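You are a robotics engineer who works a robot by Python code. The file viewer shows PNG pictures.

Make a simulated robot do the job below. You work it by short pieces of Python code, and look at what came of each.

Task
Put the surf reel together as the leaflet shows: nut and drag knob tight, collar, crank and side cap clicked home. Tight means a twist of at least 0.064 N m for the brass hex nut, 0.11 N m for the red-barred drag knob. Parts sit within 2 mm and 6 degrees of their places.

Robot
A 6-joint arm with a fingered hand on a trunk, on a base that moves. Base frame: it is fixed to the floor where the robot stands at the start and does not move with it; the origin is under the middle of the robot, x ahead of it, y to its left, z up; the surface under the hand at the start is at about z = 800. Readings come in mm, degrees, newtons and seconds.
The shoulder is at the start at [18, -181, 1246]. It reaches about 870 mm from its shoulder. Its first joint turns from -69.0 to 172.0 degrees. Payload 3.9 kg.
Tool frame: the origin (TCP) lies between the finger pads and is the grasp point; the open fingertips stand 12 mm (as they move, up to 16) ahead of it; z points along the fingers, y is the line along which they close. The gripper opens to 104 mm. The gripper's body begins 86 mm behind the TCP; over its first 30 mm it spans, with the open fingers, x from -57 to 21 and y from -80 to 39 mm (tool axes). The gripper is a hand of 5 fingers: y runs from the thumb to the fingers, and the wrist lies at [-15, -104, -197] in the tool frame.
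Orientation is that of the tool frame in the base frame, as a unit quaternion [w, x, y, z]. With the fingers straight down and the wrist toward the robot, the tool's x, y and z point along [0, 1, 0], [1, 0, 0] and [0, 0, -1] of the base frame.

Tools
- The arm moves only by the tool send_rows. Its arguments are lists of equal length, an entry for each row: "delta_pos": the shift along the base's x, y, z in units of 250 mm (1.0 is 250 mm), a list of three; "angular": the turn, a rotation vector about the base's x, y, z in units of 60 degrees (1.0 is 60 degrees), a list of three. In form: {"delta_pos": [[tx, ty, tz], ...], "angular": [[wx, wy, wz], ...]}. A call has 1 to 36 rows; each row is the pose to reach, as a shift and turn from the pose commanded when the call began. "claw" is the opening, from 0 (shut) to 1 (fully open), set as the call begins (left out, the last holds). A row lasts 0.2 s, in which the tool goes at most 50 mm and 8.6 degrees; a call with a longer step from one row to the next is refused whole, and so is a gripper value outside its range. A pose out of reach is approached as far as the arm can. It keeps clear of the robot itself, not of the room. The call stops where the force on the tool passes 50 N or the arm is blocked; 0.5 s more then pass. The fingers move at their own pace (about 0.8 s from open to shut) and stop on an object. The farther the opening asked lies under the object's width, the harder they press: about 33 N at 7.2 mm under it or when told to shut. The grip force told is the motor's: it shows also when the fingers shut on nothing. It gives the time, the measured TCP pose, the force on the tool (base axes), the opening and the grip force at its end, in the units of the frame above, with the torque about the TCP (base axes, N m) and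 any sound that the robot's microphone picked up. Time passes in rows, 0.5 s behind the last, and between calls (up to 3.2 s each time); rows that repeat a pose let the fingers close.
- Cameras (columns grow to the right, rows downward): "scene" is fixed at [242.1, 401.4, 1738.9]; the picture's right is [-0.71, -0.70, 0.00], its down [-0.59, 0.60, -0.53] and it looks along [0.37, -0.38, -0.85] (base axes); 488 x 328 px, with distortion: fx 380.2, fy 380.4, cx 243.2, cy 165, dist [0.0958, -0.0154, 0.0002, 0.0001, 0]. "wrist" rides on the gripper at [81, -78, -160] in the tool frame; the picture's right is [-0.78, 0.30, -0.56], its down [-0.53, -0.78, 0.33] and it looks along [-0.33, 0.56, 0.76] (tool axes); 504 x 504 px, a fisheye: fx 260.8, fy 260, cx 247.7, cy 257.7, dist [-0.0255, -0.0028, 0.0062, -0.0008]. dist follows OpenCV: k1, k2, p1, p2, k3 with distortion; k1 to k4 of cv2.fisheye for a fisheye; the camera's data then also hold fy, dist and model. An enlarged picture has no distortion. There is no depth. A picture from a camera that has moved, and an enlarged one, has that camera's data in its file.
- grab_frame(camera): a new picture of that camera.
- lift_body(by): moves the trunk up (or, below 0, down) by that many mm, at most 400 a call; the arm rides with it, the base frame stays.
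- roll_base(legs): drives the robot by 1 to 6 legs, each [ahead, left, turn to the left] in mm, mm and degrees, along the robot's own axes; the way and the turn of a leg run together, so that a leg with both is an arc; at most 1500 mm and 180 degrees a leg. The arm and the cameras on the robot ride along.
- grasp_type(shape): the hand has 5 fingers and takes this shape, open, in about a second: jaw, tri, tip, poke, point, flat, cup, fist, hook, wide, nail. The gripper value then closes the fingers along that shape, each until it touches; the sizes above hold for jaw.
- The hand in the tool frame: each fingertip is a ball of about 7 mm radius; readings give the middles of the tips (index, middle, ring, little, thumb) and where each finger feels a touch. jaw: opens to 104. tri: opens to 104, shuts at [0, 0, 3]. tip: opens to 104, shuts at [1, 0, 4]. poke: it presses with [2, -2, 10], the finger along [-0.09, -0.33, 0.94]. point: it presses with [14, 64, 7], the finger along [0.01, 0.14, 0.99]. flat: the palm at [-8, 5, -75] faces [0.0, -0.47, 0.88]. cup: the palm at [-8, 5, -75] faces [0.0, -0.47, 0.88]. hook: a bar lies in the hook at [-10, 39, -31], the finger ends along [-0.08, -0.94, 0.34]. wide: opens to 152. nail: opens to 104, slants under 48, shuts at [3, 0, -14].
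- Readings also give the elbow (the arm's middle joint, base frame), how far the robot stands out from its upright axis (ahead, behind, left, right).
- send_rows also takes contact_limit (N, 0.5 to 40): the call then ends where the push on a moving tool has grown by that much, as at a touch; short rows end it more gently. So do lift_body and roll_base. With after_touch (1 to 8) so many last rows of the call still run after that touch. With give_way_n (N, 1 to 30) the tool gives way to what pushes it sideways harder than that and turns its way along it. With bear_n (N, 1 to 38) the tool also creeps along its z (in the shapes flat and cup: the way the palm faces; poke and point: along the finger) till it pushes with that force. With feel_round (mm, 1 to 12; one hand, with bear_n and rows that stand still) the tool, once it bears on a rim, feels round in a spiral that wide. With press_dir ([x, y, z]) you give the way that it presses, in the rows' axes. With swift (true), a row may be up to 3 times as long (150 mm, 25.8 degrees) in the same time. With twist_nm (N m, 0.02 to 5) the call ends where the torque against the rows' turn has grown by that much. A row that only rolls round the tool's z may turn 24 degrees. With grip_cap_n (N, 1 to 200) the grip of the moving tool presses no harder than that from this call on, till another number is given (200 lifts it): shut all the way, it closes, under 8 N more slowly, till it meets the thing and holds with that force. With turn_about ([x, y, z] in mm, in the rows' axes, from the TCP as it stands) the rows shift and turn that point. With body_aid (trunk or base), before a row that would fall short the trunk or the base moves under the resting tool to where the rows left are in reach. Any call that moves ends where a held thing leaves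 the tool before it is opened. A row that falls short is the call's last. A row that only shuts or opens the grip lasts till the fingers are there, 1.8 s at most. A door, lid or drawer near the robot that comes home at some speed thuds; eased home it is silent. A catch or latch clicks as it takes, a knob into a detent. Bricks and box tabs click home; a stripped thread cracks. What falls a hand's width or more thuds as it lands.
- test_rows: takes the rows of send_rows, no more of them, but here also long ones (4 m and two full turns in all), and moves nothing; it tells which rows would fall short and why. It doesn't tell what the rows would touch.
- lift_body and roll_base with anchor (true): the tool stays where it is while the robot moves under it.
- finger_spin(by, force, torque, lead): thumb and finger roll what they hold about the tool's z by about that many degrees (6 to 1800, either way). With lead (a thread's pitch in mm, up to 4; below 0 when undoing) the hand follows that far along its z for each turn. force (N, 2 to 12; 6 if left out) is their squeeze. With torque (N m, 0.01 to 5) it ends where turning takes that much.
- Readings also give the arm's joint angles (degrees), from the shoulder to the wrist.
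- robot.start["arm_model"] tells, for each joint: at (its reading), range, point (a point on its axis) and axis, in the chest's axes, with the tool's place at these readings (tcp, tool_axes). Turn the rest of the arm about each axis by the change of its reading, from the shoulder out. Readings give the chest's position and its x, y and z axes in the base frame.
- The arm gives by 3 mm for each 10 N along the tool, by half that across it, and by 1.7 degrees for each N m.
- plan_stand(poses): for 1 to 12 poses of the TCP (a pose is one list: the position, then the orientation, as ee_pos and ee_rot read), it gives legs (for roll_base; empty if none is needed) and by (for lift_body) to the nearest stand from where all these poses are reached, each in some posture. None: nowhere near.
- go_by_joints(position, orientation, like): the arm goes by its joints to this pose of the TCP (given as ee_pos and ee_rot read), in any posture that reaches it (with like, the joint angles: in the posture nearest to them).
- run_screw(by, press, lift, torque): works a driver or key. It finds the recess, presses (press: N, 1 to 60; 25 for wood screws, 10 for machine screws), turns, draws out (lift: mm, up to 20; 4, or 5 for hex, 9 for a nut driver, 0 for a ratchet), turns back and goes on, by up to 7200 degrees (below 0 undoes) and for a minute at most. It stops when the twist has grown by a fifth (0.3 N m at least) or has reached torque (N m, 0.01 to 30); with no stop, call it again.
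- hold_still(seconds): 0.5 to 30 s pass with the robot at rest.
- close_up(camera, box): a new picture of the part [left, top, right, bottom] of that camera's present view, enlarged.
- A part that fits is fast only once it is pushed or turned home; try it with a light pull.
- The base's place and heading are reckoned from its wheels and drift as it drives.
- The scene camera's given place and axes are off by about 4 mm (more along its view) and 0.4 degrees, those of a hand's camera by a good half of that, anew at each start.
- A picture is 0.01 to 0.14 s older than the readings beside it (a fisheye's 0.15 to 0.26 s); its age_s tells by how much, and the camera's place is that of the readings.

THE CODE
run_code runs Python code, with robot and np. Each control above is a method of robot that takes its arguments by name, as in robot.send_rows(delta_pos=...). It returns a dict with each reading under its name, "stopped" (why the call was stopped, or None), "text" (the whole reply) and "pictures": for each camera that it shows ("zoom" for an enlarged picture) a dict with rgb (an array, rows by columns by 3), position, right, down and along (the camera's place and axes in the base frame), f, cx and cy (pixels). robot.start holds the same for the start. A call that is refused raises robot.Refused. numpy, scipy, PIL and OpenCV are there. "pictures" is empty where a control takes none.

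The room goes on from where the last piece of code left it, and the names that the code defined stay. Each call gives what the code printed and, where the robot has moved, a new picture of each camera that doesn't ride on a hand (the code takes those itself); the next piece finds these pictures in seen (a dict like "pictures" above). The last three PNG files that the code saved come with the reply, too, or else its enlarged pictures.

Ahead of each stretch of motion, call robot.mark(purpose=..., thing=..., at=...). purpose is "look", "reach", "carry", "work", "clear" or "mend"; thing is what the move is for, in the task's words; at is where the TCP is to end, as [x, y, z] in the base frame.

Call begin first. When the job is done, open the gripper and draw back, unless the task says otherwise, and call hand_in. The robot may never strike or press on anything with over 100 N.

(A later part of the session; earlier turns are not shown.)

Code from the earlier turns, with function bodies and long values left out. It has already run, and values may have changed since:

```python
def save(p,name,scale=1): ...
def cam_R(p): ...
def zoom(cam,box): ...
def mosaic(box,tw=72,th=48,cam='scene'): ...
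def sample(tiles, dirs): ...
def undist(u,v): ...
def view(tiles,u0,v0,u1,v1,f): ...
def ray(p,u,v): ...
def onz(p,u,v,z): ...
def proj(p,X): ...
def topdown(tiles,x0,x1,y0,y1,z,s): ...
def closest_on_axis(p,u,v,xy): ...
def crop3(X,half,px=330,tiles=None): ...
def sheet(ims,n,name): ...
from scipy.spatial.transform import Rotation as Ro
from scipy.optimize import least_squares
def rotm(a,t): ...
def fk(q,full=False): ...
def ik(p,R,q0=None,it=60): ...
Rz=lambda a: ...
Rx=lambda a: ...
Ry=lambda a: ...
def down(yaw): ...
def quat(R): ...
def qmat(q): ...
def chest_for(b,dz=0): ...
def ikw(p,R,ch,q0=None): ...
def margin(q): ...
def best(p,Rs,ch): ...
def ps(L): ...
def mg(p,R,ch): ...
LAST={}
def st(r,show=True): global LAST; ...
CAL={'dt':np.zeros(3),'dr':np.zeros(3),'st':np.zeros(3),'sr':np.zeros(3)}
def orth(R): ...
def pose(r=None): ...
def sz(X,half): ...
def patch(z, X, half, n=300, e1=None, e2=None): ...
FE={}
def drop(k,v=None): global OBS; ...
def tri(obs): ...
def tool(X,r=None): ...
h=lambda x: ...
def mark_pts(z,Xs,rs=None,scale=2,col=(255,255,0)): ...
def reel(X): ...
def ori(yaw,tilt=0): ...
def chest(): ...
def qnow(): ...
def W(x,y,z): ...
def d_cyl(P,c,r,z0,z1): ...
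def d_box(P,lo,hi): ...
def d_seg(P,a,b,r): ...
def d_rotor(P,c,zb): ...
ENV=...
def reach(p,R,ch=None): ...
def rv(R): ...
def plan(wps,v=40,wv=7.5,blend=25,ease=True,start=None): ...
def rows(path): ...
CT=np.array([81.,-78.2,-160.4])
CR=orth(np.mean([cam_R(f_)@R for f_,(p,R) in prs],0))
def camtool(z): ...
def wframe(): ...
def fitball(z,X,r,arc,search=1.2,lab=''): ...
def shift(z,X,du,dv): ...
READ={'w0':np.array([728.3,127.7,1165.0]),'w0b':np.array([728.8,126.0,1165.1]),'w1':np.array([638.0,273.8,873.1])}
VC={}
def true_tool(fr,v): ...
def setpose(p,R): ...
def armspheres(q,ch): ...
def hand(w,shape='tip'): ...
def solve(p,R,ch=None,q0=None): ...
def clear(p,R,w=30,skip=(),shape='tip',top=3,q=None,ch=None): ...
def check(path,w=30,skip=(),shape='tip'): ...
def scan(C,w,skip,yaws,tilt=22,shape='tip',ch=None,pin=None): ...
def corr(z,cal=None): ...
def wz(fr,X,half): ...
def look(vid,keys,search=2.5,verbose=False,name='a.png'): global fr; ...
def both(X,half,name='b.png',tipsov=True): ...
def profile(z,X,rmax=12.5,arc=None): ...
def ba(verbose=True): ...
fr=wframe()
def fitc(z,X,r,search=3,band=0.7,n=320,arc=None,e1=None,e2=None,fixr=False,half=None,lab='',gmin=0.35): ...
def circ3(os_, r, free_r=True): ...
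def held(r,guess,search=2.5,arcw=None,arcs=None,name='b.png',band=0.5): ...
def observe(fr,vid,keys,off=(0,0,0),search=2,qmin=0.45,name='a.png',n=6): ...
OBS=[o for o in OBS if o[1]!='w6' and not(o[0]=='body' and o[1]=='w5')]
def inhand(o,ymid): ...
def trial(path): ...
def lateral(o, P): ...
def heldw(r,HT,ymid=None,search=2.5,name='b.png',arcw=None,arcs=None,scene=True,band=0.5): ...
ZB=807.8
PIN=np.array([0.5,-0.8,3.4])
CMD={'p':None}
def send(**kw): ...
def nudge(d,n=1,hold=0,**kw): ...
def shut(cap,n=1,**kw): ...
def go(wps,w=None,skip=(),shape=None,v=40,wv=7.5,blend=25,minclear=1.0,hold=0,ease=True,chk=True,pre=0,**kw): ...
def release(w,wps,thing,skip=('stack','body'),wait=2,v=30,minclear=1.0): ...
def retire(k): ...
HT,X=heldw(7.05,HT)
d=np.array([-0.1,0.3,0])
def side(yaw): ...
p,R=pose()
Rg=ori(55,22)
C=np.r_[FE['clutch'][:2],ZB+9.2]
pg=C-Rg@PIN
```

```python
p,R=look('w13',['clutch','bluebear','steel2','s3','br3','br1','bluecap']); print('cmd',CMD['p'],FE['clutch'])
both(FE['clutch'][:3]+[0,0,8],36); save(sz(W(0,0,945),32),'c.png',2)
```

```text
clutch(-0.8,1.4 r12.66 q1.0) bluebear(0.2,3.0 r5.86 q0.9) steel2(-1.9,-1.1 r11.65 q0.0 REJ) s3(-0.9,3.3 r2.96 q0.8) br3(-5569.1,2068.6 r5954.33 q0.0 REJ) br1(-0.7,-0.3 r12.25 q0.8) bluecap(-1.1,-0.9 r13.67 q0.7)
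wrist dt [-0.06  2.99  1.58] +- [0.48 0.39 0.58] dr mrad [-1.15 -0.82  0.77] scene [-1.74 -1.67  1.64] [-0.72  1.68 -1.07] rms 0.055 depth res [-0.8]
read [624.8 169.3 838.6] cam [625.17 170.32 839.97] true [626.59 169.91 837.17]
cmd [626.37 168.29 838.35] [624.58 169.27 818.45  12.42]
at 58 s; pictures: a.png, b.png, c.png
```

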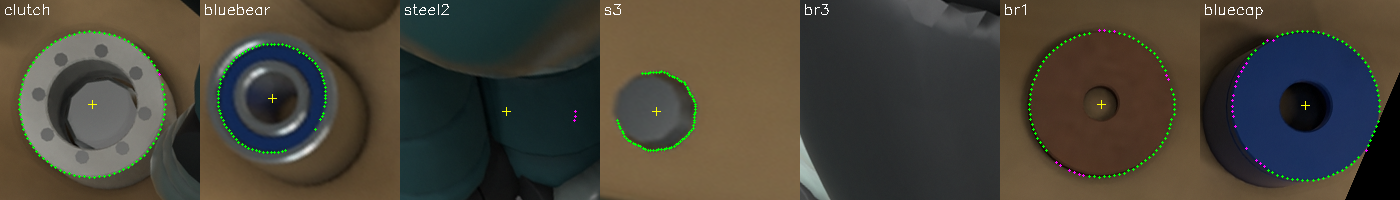

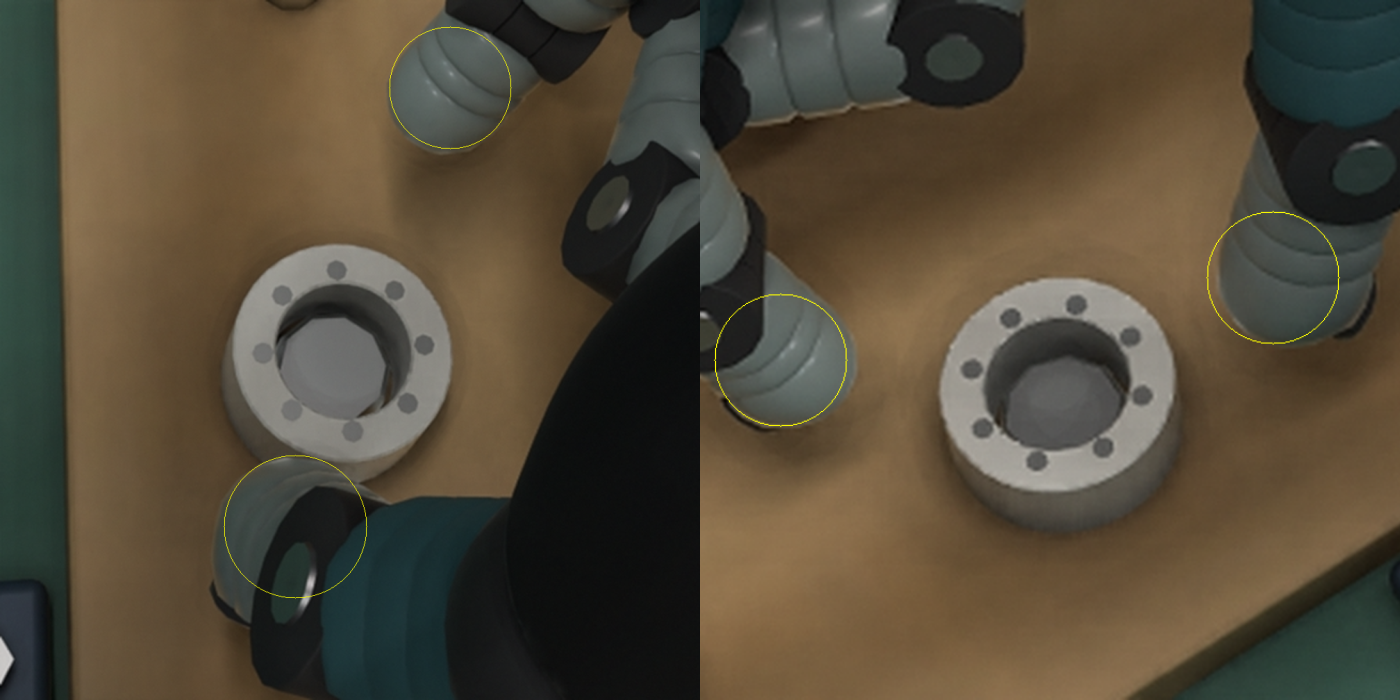

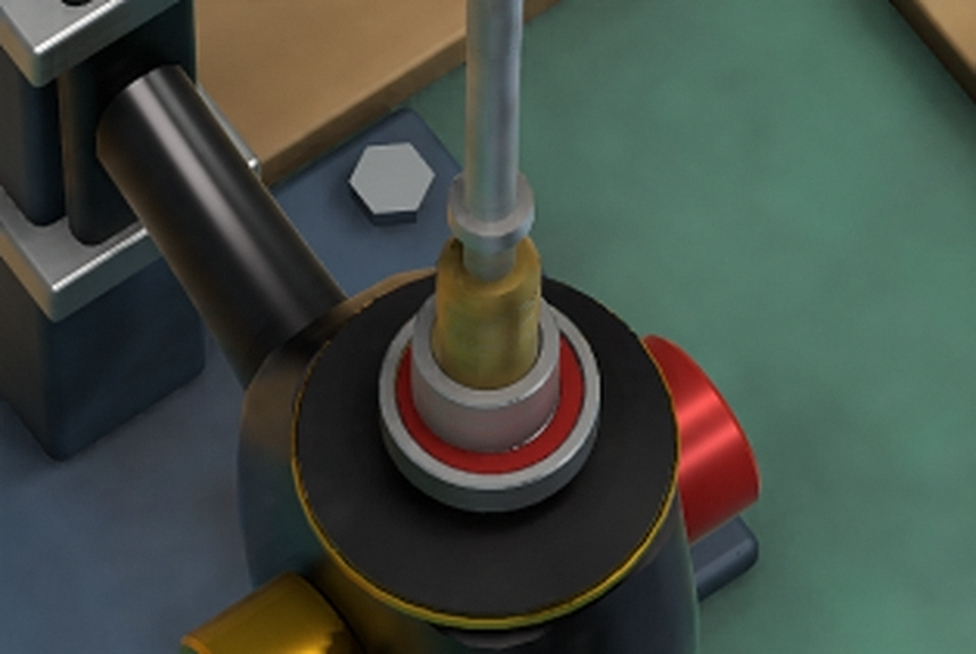

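```python
import inspect
C=np.r_[FE['clutch'][:2],ZB+9.2]; pg=C-R@np.array([0.5,-0.3,3.4]); print(pg)
r=go([(pg+[0,0,9],None,4),(pg,None)],v=6,skip=('clutch','board'),ease=False,contact_limit=3)
```

```text
[626.19 168.52 819.96]
rows 3 clear [(16.6, 'post', 'thumb', 1), (17.1, 'br3', 'curl2', 2), (20.8, 'collar', 'curl3', 2), (38.7, 'stem', 'thumb', 1)] jmargin 43.3 ikerr 0.0 dq 6
t 59.1 p [625.6 168.9 821.4] z [-0.313, 0.215, -0.925] yaw 55.1 F [0.2, 0.5, 0.8] T [0.02, -0.03, 0.02] w 35.2 gf 0.0  
   > joints allow a turn about the tool's z of: [130.0, -20.0]
   > stops so far: 1
   err [-0.59  0.38  1.44] [0.01 0.04 0.14]
at 59 s; pictures: scene
```

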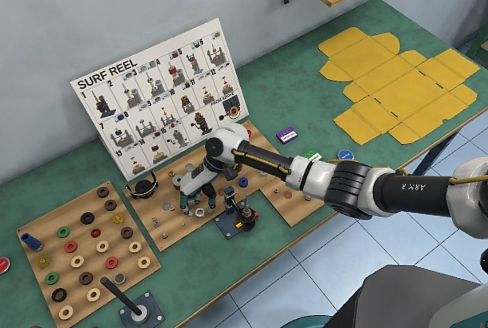

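```python
def locate(vid,keys,search=3.2,name='a.png',prior=None):
    # pose of this view alone against the fixed map
    global fr
    fr=wframe(); fr['vid']=vid; VC.pop(vid,None); rd=np.array(LAST['ee_pos']); READ[vid]=rd
    if keys: observe(fr,vid,keys,search=search,name=name)
    ob=[(k,o) for k,v,o in OBS if v==vid]; pt,Rt=fr['tool']; Cw=CR@Ro.from_rotvec(CAL['dr']).as_matrix().T
    def fun(x,raw=False):
        R=Ro.from_rotvec(x[3:]/1000).as_matrix()@Rt; p=pt+x[:3]; pc=p+R@(CT+CAL['dt']); e=[]
        for k,o in ob:
            c=Cw@R.T@(FE[k][:3]-pc); uv=np.array([(o['uv'][0]-o['cam']['cx'])/o['cam']['f'],(o['uv'][1]-o['cam']['cy'])/o['cam']['f']]); e.append((c[:2]-uv*c[2])/(1 if raw else 0.1+o['dist']*0.0002))
        if raw: return np.array(e)
        return np.r_[np.ravel(e),x[:3]/1.1,x[3:]/1.6,(p-rd)/1.0]
    s=least_squares(fun,np.zeros(6),loss='soft_l1',f_scale=2); VC[vid]=s.x; sd=np.sqrt(np.diag(np.linalg.inv(s.jac.T@s.jac)))
    p,R=true_tool(fr,vid); setpose(p,R)
    print('read',rd,'cam',pt,'cmd',CMD['p'],'TRUE',p,'+-',sd[:3],'maxres',np.abs(fun(s.x,True)).max().round(2) if ob else None); return p,R
p,R=locate('w14',['clutch','bluebear','s3','br1','bluecap']); print(pg-p,R.T@(FE['clutch'][:3]-p))
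```

```text
clutch(-0.2,0.9 r12.39 q1.0) bluebear(-0.4,0.5 r5.70 q1.0) s3(-0.2,0.2 r2.92 q1.0) br1(-0.2,1.3 r11.98 q0.8)
read [625.6 168.9 821.4] cam [624.95 170.81 821.97] cmd [625.96 166.9  821.14] TRUE [624.9  169.67 822.75] +- [0.1  0.09 0.2 ] maxres 0.08
[ 1.29 -1.15 -2.79] [-1.6  -0.5   3.99]
at 59 s; pictures: a.png
```

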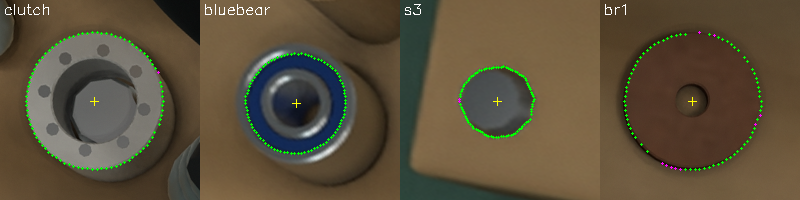

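```python
r=nudge([1.2,-1.0,-3.5],n=2,contact_limit=2.5)
r=shut(8)
```

```text
t 60.2 p [627.9 168.8 820.6] z [-0.311, 0.215, -0.926] yaw 55.0 F [-0.2, -0.7, 0.3] T [0.01, 0.0, 0.01] w 37.7 gf 0.1 STOP: stopped in row 2: the force on the tool changed by as much as was asked; the commanded pose now lies on the row's line, as far along as the tool got
   > joints allow a turn about the tool's z of: [130.0, -20.0]
   > stops so far: 1
   > stopped in row 2: the force on the tool changed by as much as was asked; the commanded pose now lies on the row's line, as far along as the tool got
t 61.7 p [626.  168.9 820.5] z [-0.311, 0.215, -0.926] yaw 55.0 F [0.7, 0.5, 1.3] T [-0.03, -0.01, -0.01] w 14.7 gf 7.8  
   > mean force: [0.41, -0.01, 0.98]
   > touch: [[0.1, 11.8, 4.1], -, -, -, [-1.7, -13.8, 5.5]]
   > joints allow a turn about the tool's z of: [130.0, -20.0]
   > stops so far: 1
tips [-0.1, 14.8, 4.2] [-0.2, -18.1, 3.2]
at 62 s; pictures: scene
```

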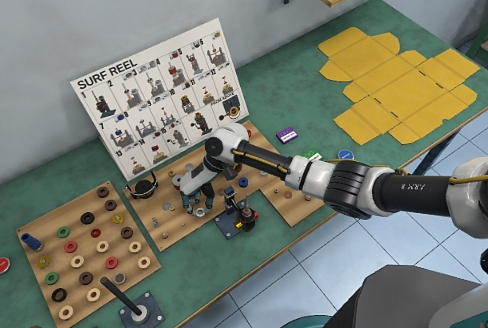

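```python
p,R=locate('w15',['bluebear','s3','br1']); HT=R.T@(FE['clutch'][:3]-p); print(HT)
HT,X=heldw(12.45,HT); assert np.linalg.norm(X-FE['clutch'][:3])<4
retire('clutch'); CMD['p']=p.copy()
Rr=ori(10,22); ph=FE['top'][:3]+[0,0,15]-Rr@HT
robot.mark(purpose='carry',thing='white roller clutch',at=ph.round().tolist())
r=go([(p+[0,0,150],None,60),(np.r_[ph[:2]+[55,0],1044],ori(18,22),30),(np.r_[ph[:2],1044],Rr,6),(ph,Rr)],skip=('board',),hold=1)
```

```text
bluebear(-0.2,0.9 r5.69 q1.0) s3(0.0,0.9 r2.93 q1.0) br1(-0.1,1.8 r11.97 q0.9)
read [626.  168.9 820.5] cam [626.48 170.46 819.73] cmd [627.9 168.8 820.6] TRUE [626.29 168.81 820.55] +- [0.11 0.12 0.21] maxres 0.03
[ 0.74 -0.6   2.58]
ymid -1.15 in hand [ 0.9  -1.15  3.01] r at that depth 12.5 q 0.7 OFF [ 124.94   47.34 -201.34]
  scene at that height OFF [ 124.96   47.1  -201.34] q 0.71 r 12.47 | triangulated [ 124.79   47.21 -200.9 ] gap 0.01 tilt [-0.16 -0.14]
rows 13 clear [(10.8, 'shaft', 'thumb', 11), (19.2, 'post', 'thumb', 0), (25.9, 'collar', 'curl3', 0), (26.7, 'br3', 'curl2', 0)] jmargin 3.7 ikerr 0.2 dq 15
t 64.9 p [ 499.4  116.4 1039. ] z [-0.061, 0.367, -0.928] yaw 10.0 F [0.9, 0.2, -0.1] T [0.0, 0.02, -0.02] w 15.1 gf 3.5  
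   > touch: [[-0.3, 10.2, 4.5], -, -, -, [0.6, -12.8, 3.5]]
   > joints allow a turn about the tool's z of: [40.0, 0.0]
   > stops so far: 1
   err [-1.14 -3.52  2.09] [-0.13 -0.21 -0.04]
at 65 s; pictures: scene, a.png, b.png
```

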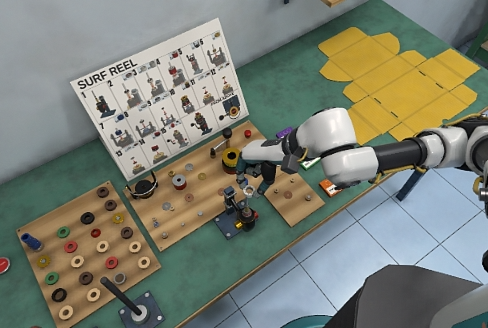

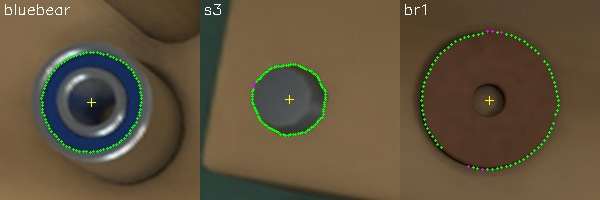

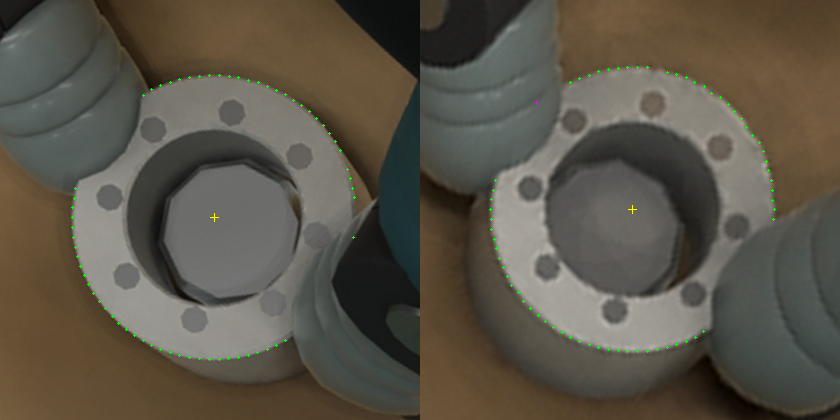

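```python
p,R=locate('w16',['bluebear','steel2','s3','br3','br1','rotor']); print(LAST['fingertips'])
HT,X=heldw(12.45,HT); both(X-[0,0,10],32,'c.png')
```

```text
bluebear(0.5,0.3 r5.75 q0.9) steel2(0.7,0.4 r11.95 q0.7) s3(0.5,0.2 r2.88 q1.0) br3(0.7,0.2 r12.07 q0.9) br1(0.8,0.4 r12.39 q0.5) rotor(0.9,0.6 r23.51 q0.7)
read [ 499.4  116.4 1039. ] cam [ 499.55  116.36 1039.73] cmd [ 500.54  119.92 1036.91] TRUE [ 499.07  116.13 1039.7 ] +- [0.37 0.39 0.45] maxres 0.16
[[-0.1, 14.8, 4.2], [-7.7, -3.2, -56.2], [-25.3, -4.0, -61.7], [-35.3, -6.9, -68.0], [-0.7, -19.3, 2.8]]
ymid -1.75 in hand [ 0.93 -1.75  2.86] r at that depth 12.49 q 0.66 OFF [-2.05 -3.92 17.94]
  scene at that height OFF [-2.18 -3.89 17.94] q 0.72 r 12.49 | triangulated [-2.11 -3.91 17.94] gap 0.06 tilt [0.35 0.33]
at 65 s; pictures: a.png, b.png, c.png
```

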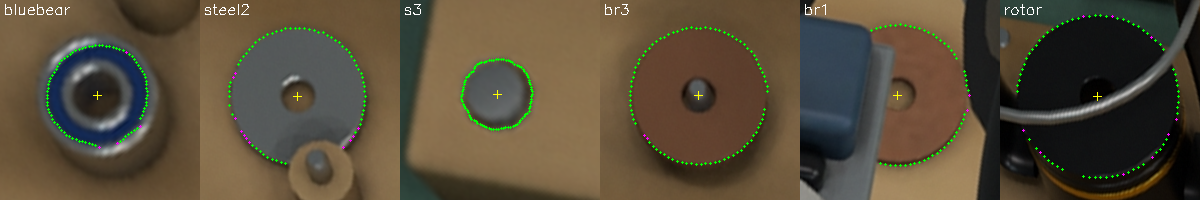

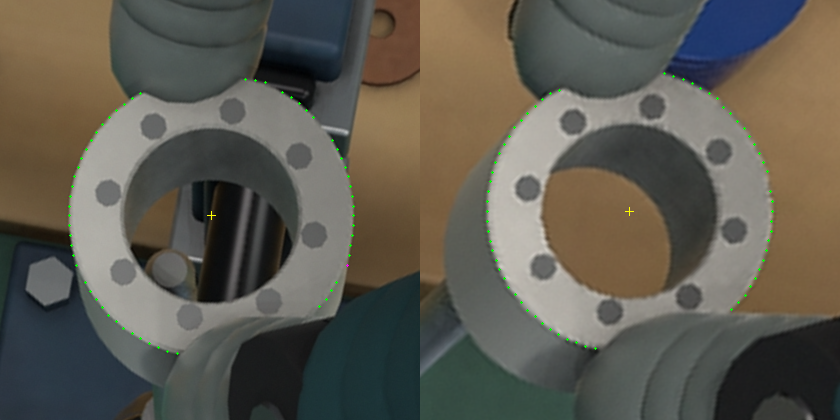

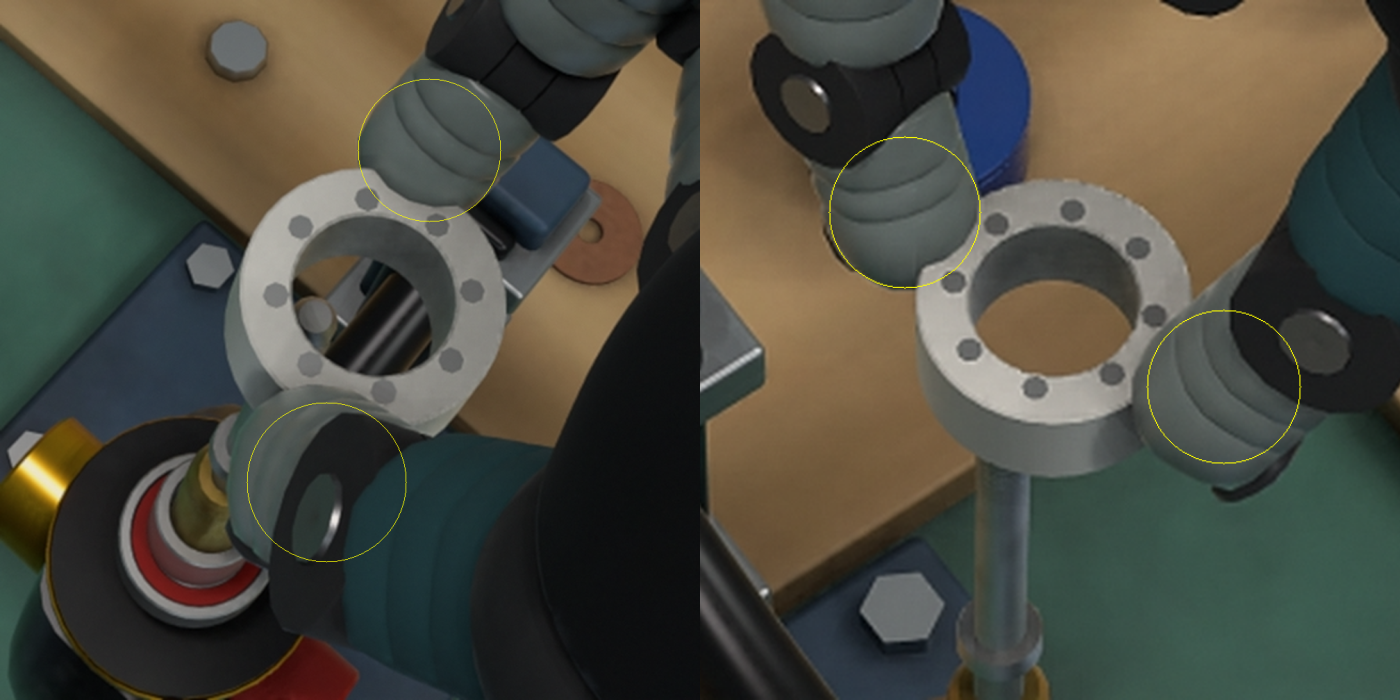

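```python
d=np.r_[FE['top'][:2]-X[:2],0]
r=go([(p+d+[0,0,-4],None,2),(p+d+[0,0,957.5-X[2]],None)],v=16,skip=('shaft','stack'),hold=1)
```

```text
rows 8 clear [(31.5, 'body', 'thumb', 6), (38.0, 'stem', 'fing0', 6), (44.4, 'post', 'fing0', 6), (58.9, 'hubs', 'thumb', 6)] jmargin 3.7 ikerr 0.2 dq 5
t 67.4 p [501.5 123.  956.8] z [-0.061, 0.367, -0.928] yaw 10.0 F [-1.0, 0.4, -0.6] T [0.04, 0.01, -0.02] w 15.1 gf 3.9  
   > touch: [[-0.6, 9.9, 4.0], -, -, -, [1.1, -12.9, 3.7]]
   > joints allow a turn about the tool's z of: [70.0, -140.0]
   > stops so far: 1
   err [ 0.38  2.95 -3.01] [-0.11 -0.12  0.11]
at 67 s; pictures: scene
```

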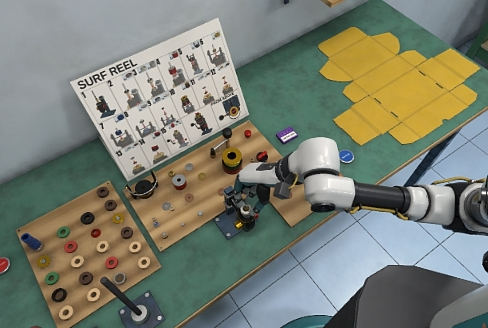

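```python
p,R=locate('w17',['top','bluebear','steel2','s3','br3','rotor'])
HT,X=heldw(12.45,HT); print(X); both(X-[0,0,8],28,'c.png')
```

```text
top(-0.6,0.4 r1.70 q1.0) bluebear(-0.5,0.3 r5.84 q0.8) steel2(-0.4,0.4 r12.01 q0.7) s3(-0.5,0.4 r2.90 q1.0) br3(-0.6,0.2 r12.04 q0.9) rotor(0.2,0.5 r23.55 q0.7)
read [501.5 123.  956.8] cam [500.11 122.23 957.76] cmd [502.59 123.84 957.01] TRUE [501.02 121.87 957.31] +- [0.28 0.11 0.4 ] maxres 0.28
ymid -1.55 in hand [ 0.72 -1.55  3.24] r at that depth 12.54 q 0.61 OFF [  0.11   1.8  -64.88]
  scene at that height OFF [  0.39   2.32 -64.88] q 0.56 r 12.55 | triangulated [  0.85   1.78 -66.5 ] gap 0.07 tilt [0.22 0.1 ]
[499.17 123.46 954.57]
at 67 s; pictures: a.png, b.png, c.png
```

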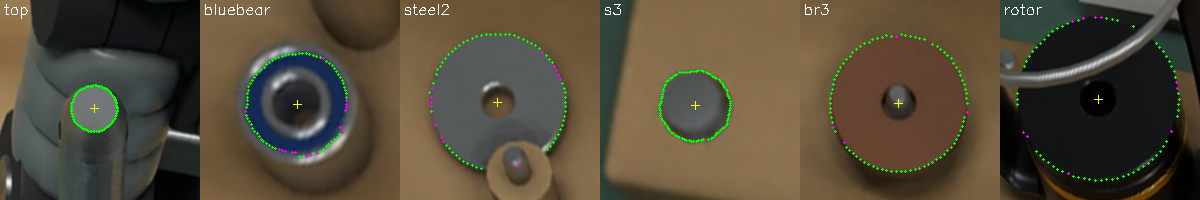

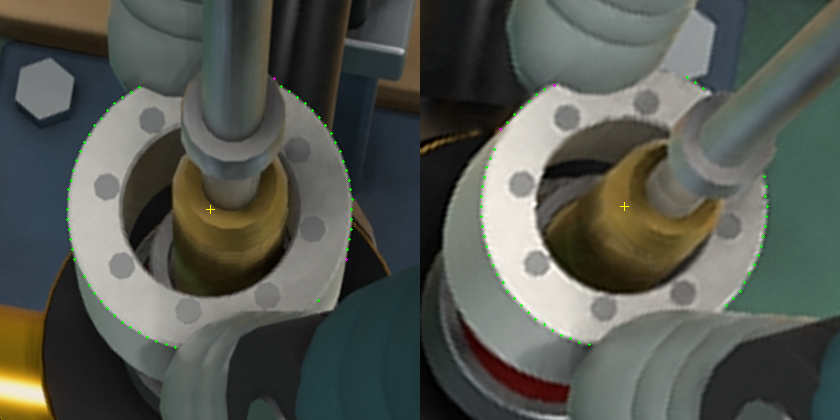

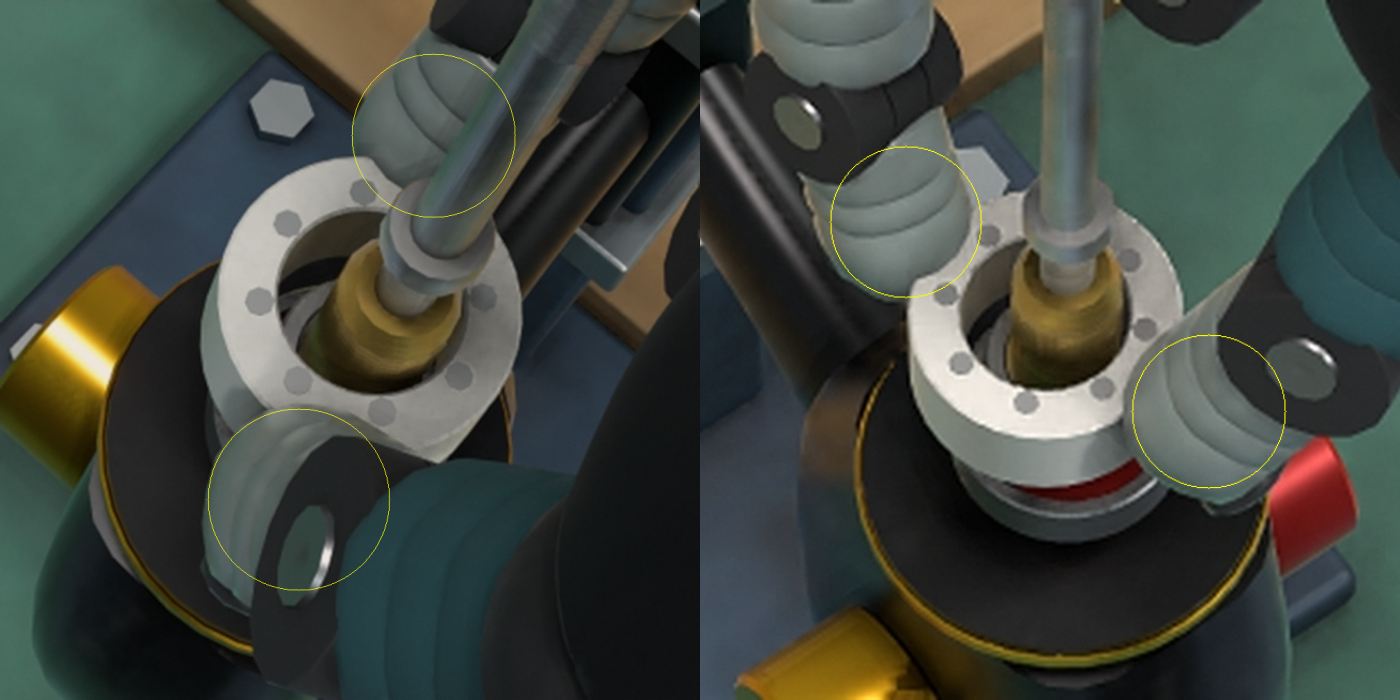

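```python
d=np.array([-0.4,-1.8,0.5])
path=[(p+d,R),(p+d,R)]+[(p+d+[0,0,-z],R) for z in (3,6,9,12,15)]
r=send(**rows(path),contact_limit=3)
```

```text
t 69.6 p [501.6 121.2 945. ] z [-0.061, 0.367, -0.928] yaw 10.0 F [-0.5, -0.3, 1.0] T [-0.02, 0.03, 0.0] w 15.2 gf 5.4 STOP: stopped in row 7: the force on the tool changed by as much as was asked; the commanded pose now lies on the row's line, as far along as the tool got
   > touch: [[0.1, 9.6, 4.8], -, -, -, [0.7, -13.5, 2.9]]
   > joints allow a turn about the tool's z of: [70.0, -140.0]
   > stops so far: 1
   > stopped in row 7: the force on the tool changed by as much as was asked; the commanded pose now lies on the row's line, as far along as the tool got
at 70 s; pictures: scene
```

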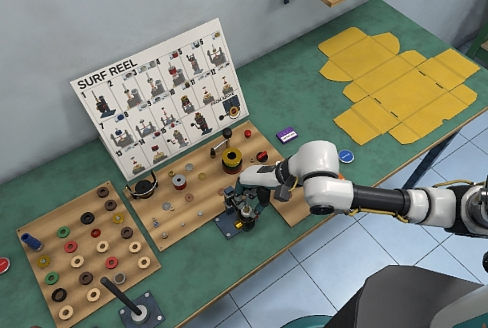

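```python
p,R=locate('w18',['top','bluebear','steel2','s3','br3']); HT,X=heldw(12.45,HT); print(X); assert X[2]<945
ENV['stack']=lambda P:d_cyl(P,FE['body'],12.5,918,943)
release(50,[(p+[0,0,24]+side(10)*4,None,10),(p+[0,0,34]+side(10)*28+[14,0,0],None)],'white roller clutch')
Rg=ori(17,22); C=FE['collar'][:3]-[0,0,7]; pg=C-Rg@np.array([0.3,-0.5,3.4])
robot.mark(purpose='reach',thing='red collar',at=pg.round().tolist())
r=go([(np.r_[pg[:2]+[-60,-50],975],Rg,60),(pg+[0,0,75],Rg,30),(pg+[0,0,22],Rg)],hold=1)
```

```text
top(0.2,1.0 r1.73 q1.0) bluebear(0.4,1.1 r5.90 q0.8) steel2(0.6,1.1 r12.07 q0.7) s3(0.2,1.3 r2.92 q1.0) br3(0.3,0.7 r12.04 q0.9)
read [501.6 121.2 945. ] cam [500.61 121.35 945.56] cmd [501.6 121.2 945. ] TRUE [501.03 120.39 944.68] +- [0.31 0.11 0.41] maxres 0.12
ymid -1.55 in hand [ 0.95 -1.55  2.62] r at that depth 12.52 q 0.66 OFF [  0.12   0.3  -76.85]
  scene at that height OFF [  0.39   0.35 -76.85] q 0.64 r 12.5 | triangulated [  0.39   0.27 -77.21] gap 0.12 tilt [ 1.39 -0.37]
[499.19 121.96 942.6 ]
rows 5 clear [(13.0, 'shaft', 'curl1', 0), (23.2, 'post', 'fing0', 0), (23.3, 'stem', 'fing0', 0), (48.9, 'hubs', 'thumb', 0)] jmargin 13.6 ikerr 0.2 dq 13
t 71.9 p [518.9  92.2 979.2] z [-0.063, 0.368, -0.928] yaw 9.9 F [-0.2, -1.0, 1.1] T [-0.01, -0.01, -0.01] w 50.2 gf 0.0  
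   > joints allow a turn about the tool's z of: [60.0, -40.0]
   > stops so far: 1
   err [-0.99 -0.62  0.52] [-0.06  0.04  0.02]
rows 11 clear [(13.4, 'collar', 'thumb', 9), (23.6, 'rotor', 'fing0', 8), (23.7, 'shaft', 'thumb', 0), (29.4, 'br3', 'thumb', 9)] jmargin 15.3 ikerr 0.1 dq 11
t 75.1 p [734.7 146.5 852.3] z [-0.111, 0.355, -0.928] yaw 17.2 F [0.1, -0.5, -0.6] T [0.01, 0.0, 0.0] w 50.2 gf 0.1  
   > joints allow a turn about the tool's z of: [80.0, -20.0]
   > stops so far: 1
   err [2.41 0.05 0.68] [-0.16  0.04  0.16]
at 75 s; pictures: scene, a.png, b.png
```

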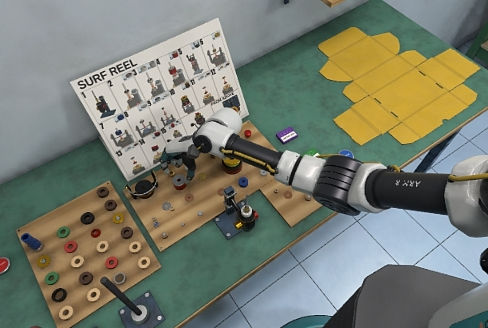

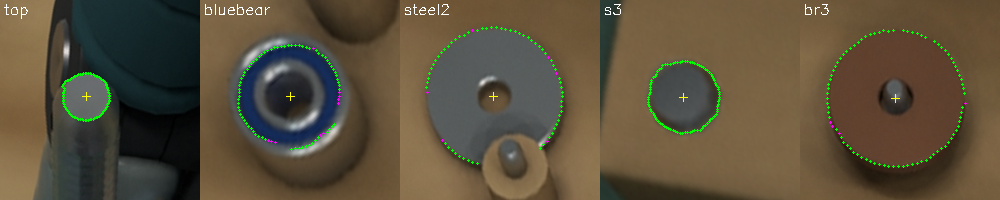

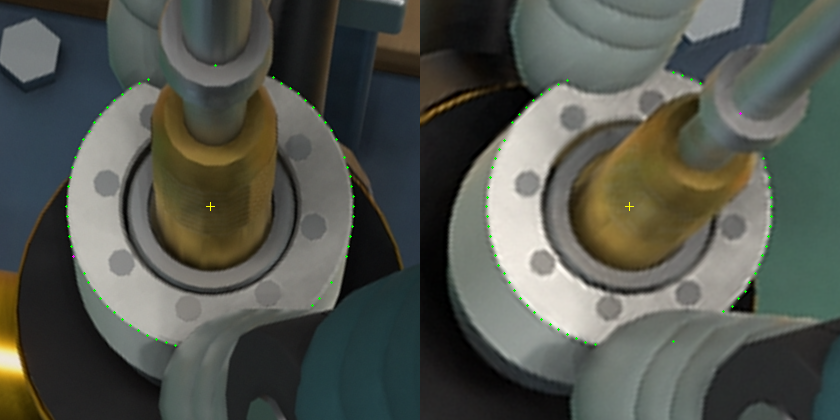

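```python
p,R=locate('w19',['collar','bluebear','steel2','s3','br3','br1','rotor','s2','brass']); print(R.T@(FE['collar'][:3]-p),LAST['fingertips'])
both(FE['collar'][:3],44); save(wz(fr,FE['rotor'][:3]+[0,0,5],62),'c.png',2); ZROT=[wz(fr,FE['rotor'][:3]+[0,0,5],62)]
```

```text
collar(-0.5,-0.4 r18.12 q0.7) bluebear(-1.0,0.8 r5.86 q1.0) steel2(-0.8,0.2 r12.01 q0.9) s3(-1.7,1.6 r2.48 q1.0) br3(-1.0,-0.4 r12.02 q0.9) br1(-1.1,-0.8 r12.31 q0.9) rotor(0.2,0.8 r23.76 q0.7) s2(0.6,1.1 r2.48 q0.9) brass(-0.8,-0.9 r12.05 q0.7)
read [734.7 146.5 852.3] cam [735.15 147.53 853.  ] cmd [733.36 147.57 851.68] TRUE [736.27 148.05 851.11] +- [0.08 0.09 0.18] maxres 0.25
[-5.41 -4.72 16.73] [[-0.3, 31.2, 4.1], [-8.7, -4.7, -46.1], [-25.2, -6.8, -55.0], [-36.1, -7.8, -62.3], [-0.2, -33.4, 3.0]]
at 75 s; pictures: a.png, b.png, c.png
```

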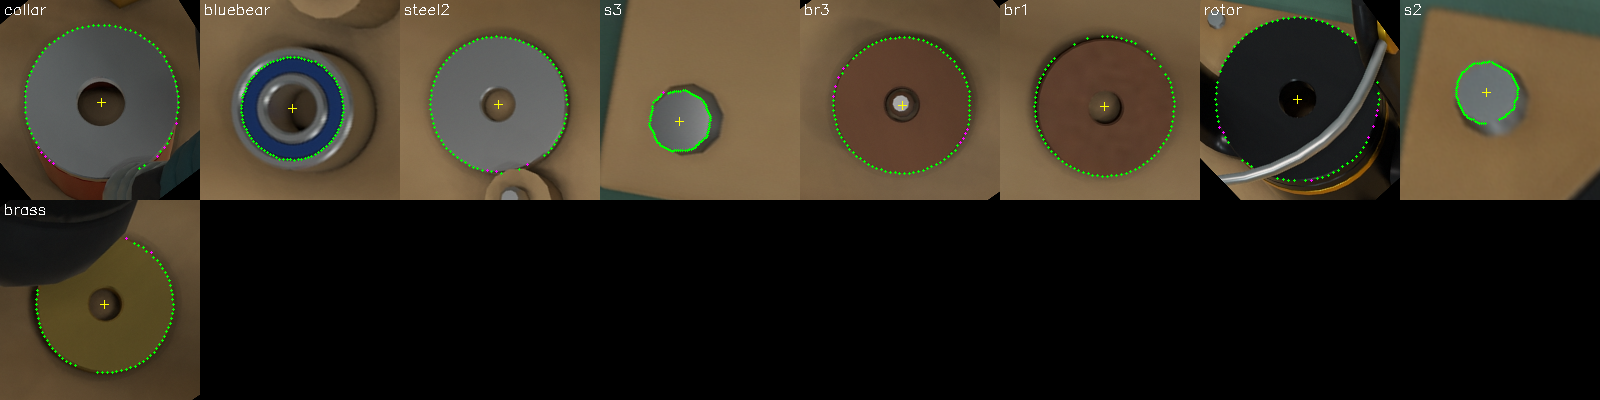

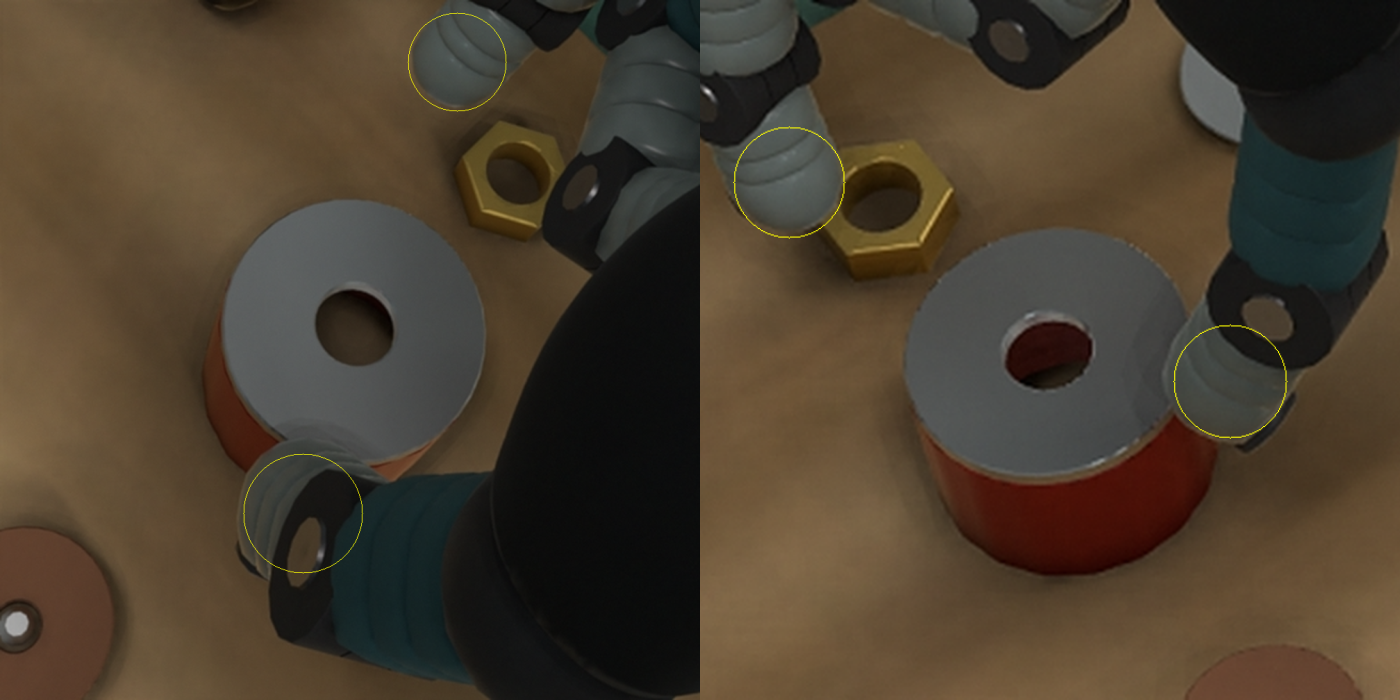

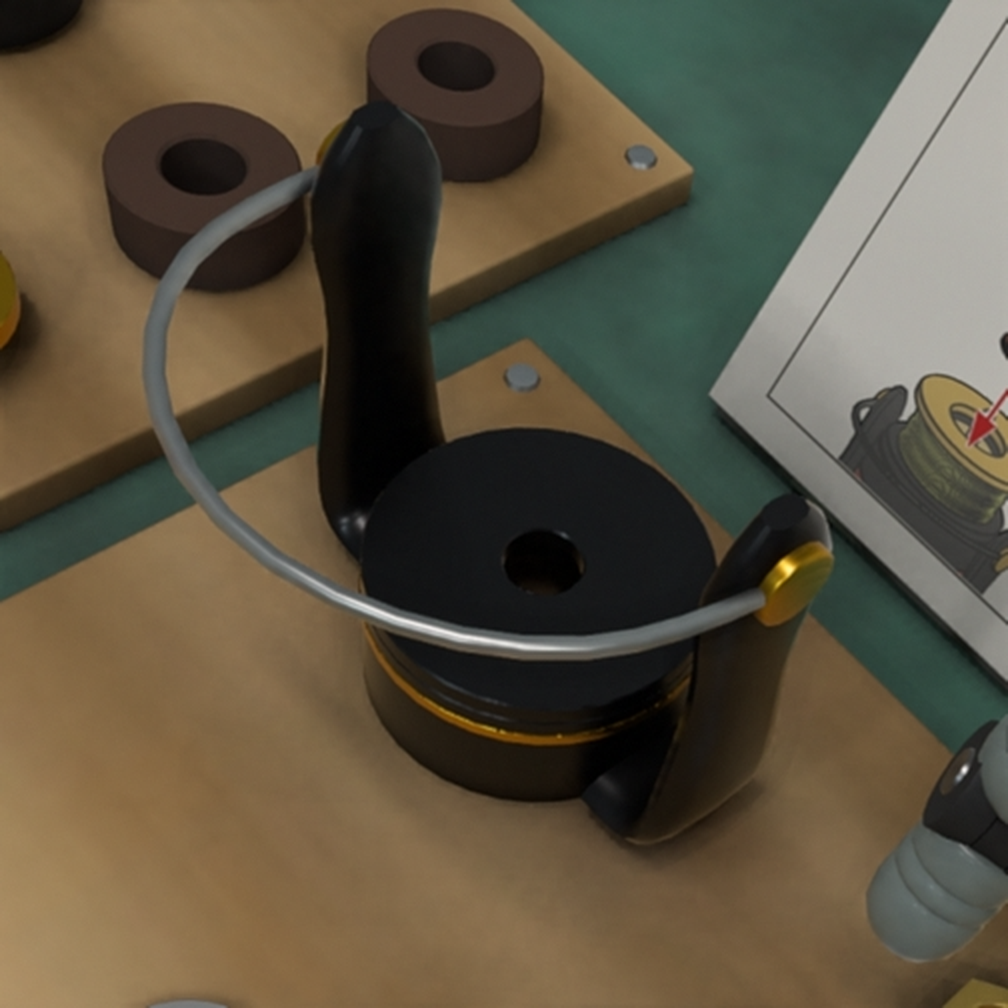

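```python
C=FE['collar'][:3]-[0,0,7.5]; pg=C-R@np.array([0.0,-1.0,3.4]); print(pg)
r=go([(pg+[0,0,12],None,4),(pg,None)],v=10,skip=('collar',),hold=1)
p,R=locate('w20',['collar','bluebear','steel2','s3','br3','br1','s2']); print(pg-p,R.T@(FE['collar'][:3]-p))
```

```text
[732.7  146.88 829.23]
rows 5 clear [(11.6, 'board', 'fing0', 3), (14.1, 'br3', 'thumb', 3), (21.2, 'rotor', 'fing0', 0), (35.0, 'shaft', 'forearm', 3)] jmargin 42.3 ikerr 0.1 dq 6
t 76.2 p [730.8 144.7 828.3] z [-0.114, 0.355, -0.928] yaw 17.2 F [0.3, 0.4, -0.3] T [-0.03, -0.04, -0.01] w 50.2 gf 0.0  
   > joints allow a turn about the tool's z of: [70.0, -20.0]
   > stops so far: 1
   err [-1.9  -2.18 -0.93] [0.09 0.1  0.15]
collar(-1.9,-0.1 r17.78 q0.7) bluebear(-1.2,-1.6 r5.72 q1.0) steel2(-1.5,-1.0 r11.77 q0.9) s3(-0.6,-2.0 r2.91 q1.0) br3(-1.1,-0.3 r11.75 q0.9) br1(-0.1,0.8 r12.03 q0.8) s2(-2.6,-1.1 r2.42 q0.8)
read [730.8 144.7 828.3] cam [729.96 145.56 828.1 ] cmd [729.79 146.39 829.8 ] TRUE [730.66 145.5  830.62] +- [0.07 0.08 0.19] maxres 0.18
[ 2.04  1.38 -1.39] [ 2.95  1.33 -2.01]
at 76 s; pictures: scene, a.png
```

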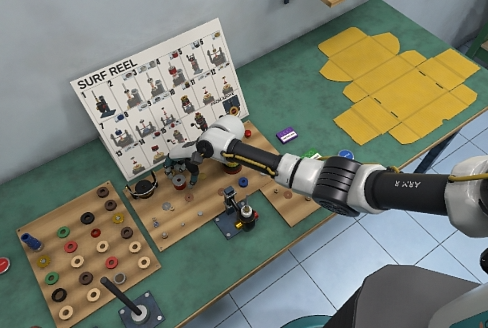

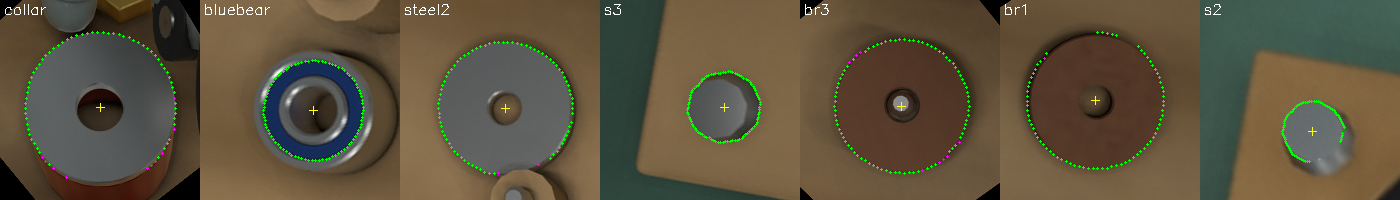

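```python
r=shut(16)
p,R=locate('w21',['bluebear','steel2','s3','br3','br1','s2']); HT=R.T@(FE['collar'][:3]-p); HT,X=heldw(17.85,HT,search=3); print(X-FE['collar'][:3])
```

```text
t 77.9 p [730.7 144.7 828.4] z [-0.114, 0.355, -0.928] yaw 17.2 F [-0.5, -0.1, 0.4] T [-0.01, 0.04, -0.03] w 32.3 gf 15.0  
   > mean force: [0.14, -0.13, -0.02]
   > touch: [[2.4, 17.1, 3.7], -, -, -, [1.3, -17.9, 3.3]]
   > joints allow a turn about the tool's z of: [70.0, -20.0]
   > stops so far: 1
tips [1.1, 20.2, 3.8] [0.6, -22.9, 1.8]
bluebear(-0.5,-0.1 r5.76 q1.0) steel2(-0.6,0.0 r11.88 q0.9) s3(-0.5,0.3 r2.44 q0.9) br3(-0.4,0.2 r11.85 q0.9) br1(-0.1,0.5 r11.95 q0.9) s2(-0.6,0.4 r2.43 q0.8)
read [730.7 144.7 828.4] cam [729.88 145.56 828.21] cmd [729.79 146.39 829.8 ] TRUE [730.21 145.27 828.7 ] +- [0.07 0.09 0.19] maxres 0.18
ymid -0.85 in hand [ 4.58 -0.85 -4.23] r at that depth 17.78 q 0.78 OFF [ 229.56   25.92 -185.12]
  scene at that height OFF [ 229.49   26.51 -185.12] q 0.72 r 17.96 | triangulated [ 230.35   26.03 -186.83] gap 0.05 tilt [0.4  0.52]
[-2.74 -0.21  0.76]
at 78 s; pictures: scene, a.png, b.png
```

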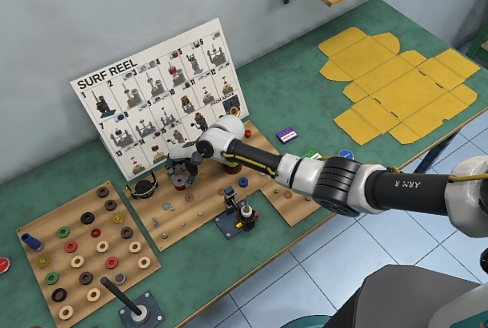

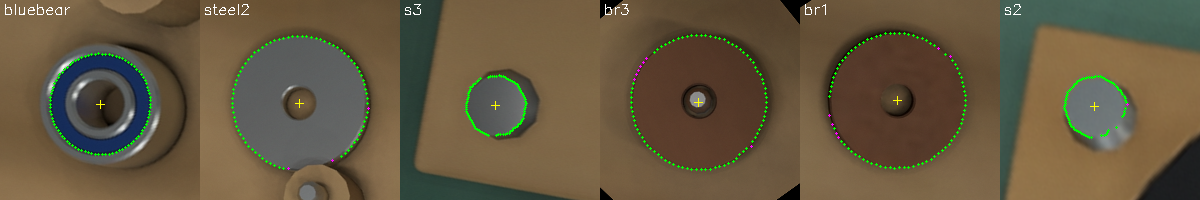

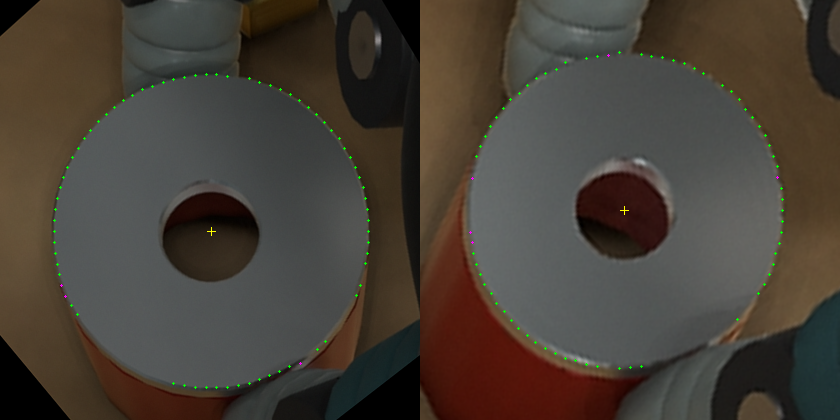

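```python
HT=np.array([4.2,-0.5,-3.5]); retire('collar'); CMD['p']=p.copy()
Rr=ori(8,22); ph=FE['top'][:3]+[0,0,26+5]-Rr@HT
robot.mark(purpose='carry',thing='red collar',at=ph.round().tolist())
r=go([(p+[0,0,90],None,50),(np.r_[ph[:2]+[70,0],1054],Rr,40),(np.r_[ph[:2],1053],Rr,6),(ph,Rr)],skip=('board',),hold=2)
```

```text
rows 13 clear [(22.4, 'br3', 'thumb', 0), (23.5, 'shaft', 'thumb', 10), (31.7, 'rotor', 'fing0', 0), (56.0, 'leaflet', 'curl3', 0)] jmargin 2.4 ikerr 0.2 dq 13
t 80.9 p [ 497.3  115.9 1046.2] z [-0.051, 0.378, -0.925] yaw 7.8 F [0.5, 0.0, 0.5] T [0.01, -0.01, 0.01] w 30.0 gf 16.2  
   > mean force: [0.22, 0.13, -0.31]
   > touch: [[1.1, 17.5, 3.6], -, -, -, [1.4, -17.9, 3.0]]
   > joints allow a turn about the tool's z of: [30.0, 0.0]
   > stops so far: 1
   err [-2.62 -3.27  0.56] [ 0.4   0.01 -0.24]
at 81 s; pictures: scene
```

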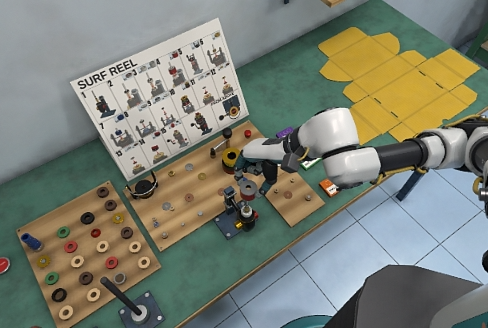

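```python
p,R=locate('w22',['bluebear','steel2','s3','br3','br1','rotor','s2'])
HT,X=heldw(17.85,HT,ymid=-0.5); both(X-[0,0,15],38,'c.png')
```

```text
bluebear(-1.2,-0.4 r5.75 q0.9) steel2(-1.2,-0.4 r11.84 q0.7) s3(-1.1,-0.3 r2.87 q1.0) br3(-1.2,-0.3 r12.02 q0.9) br1(-1.2,0.2 r12.41 q0.5 REJ) rotor(-1.2,-0.3 r23.43 q0.8) s2(-1.7,-0.2 r2.71 q0.4 REJ)
read [ 497.3  115.9 1046.2] cam [ 496.98  116.45 1046.88] cmd [ 499.92  119.17 1045.64] TRUE [ 497.84  116.56 1046.85] +- [0.42 0.42 0.52] maxres 0.07
ymid -0.5 in hand [ 5.69 -0.5  -4.47] r at that depth 17.67 q 0.81 OFF [-2.22 -1.64 33.7 ]
  scene at that height OFF [-2.39 -1.07 33.7 ] q 0.77 r 17.89 | triangulated [-1.79 -1.63 32.42] gap 0.12 tilt [0.97 0.27]
at 81 s; pictures: a.png, b.png, c.png
```

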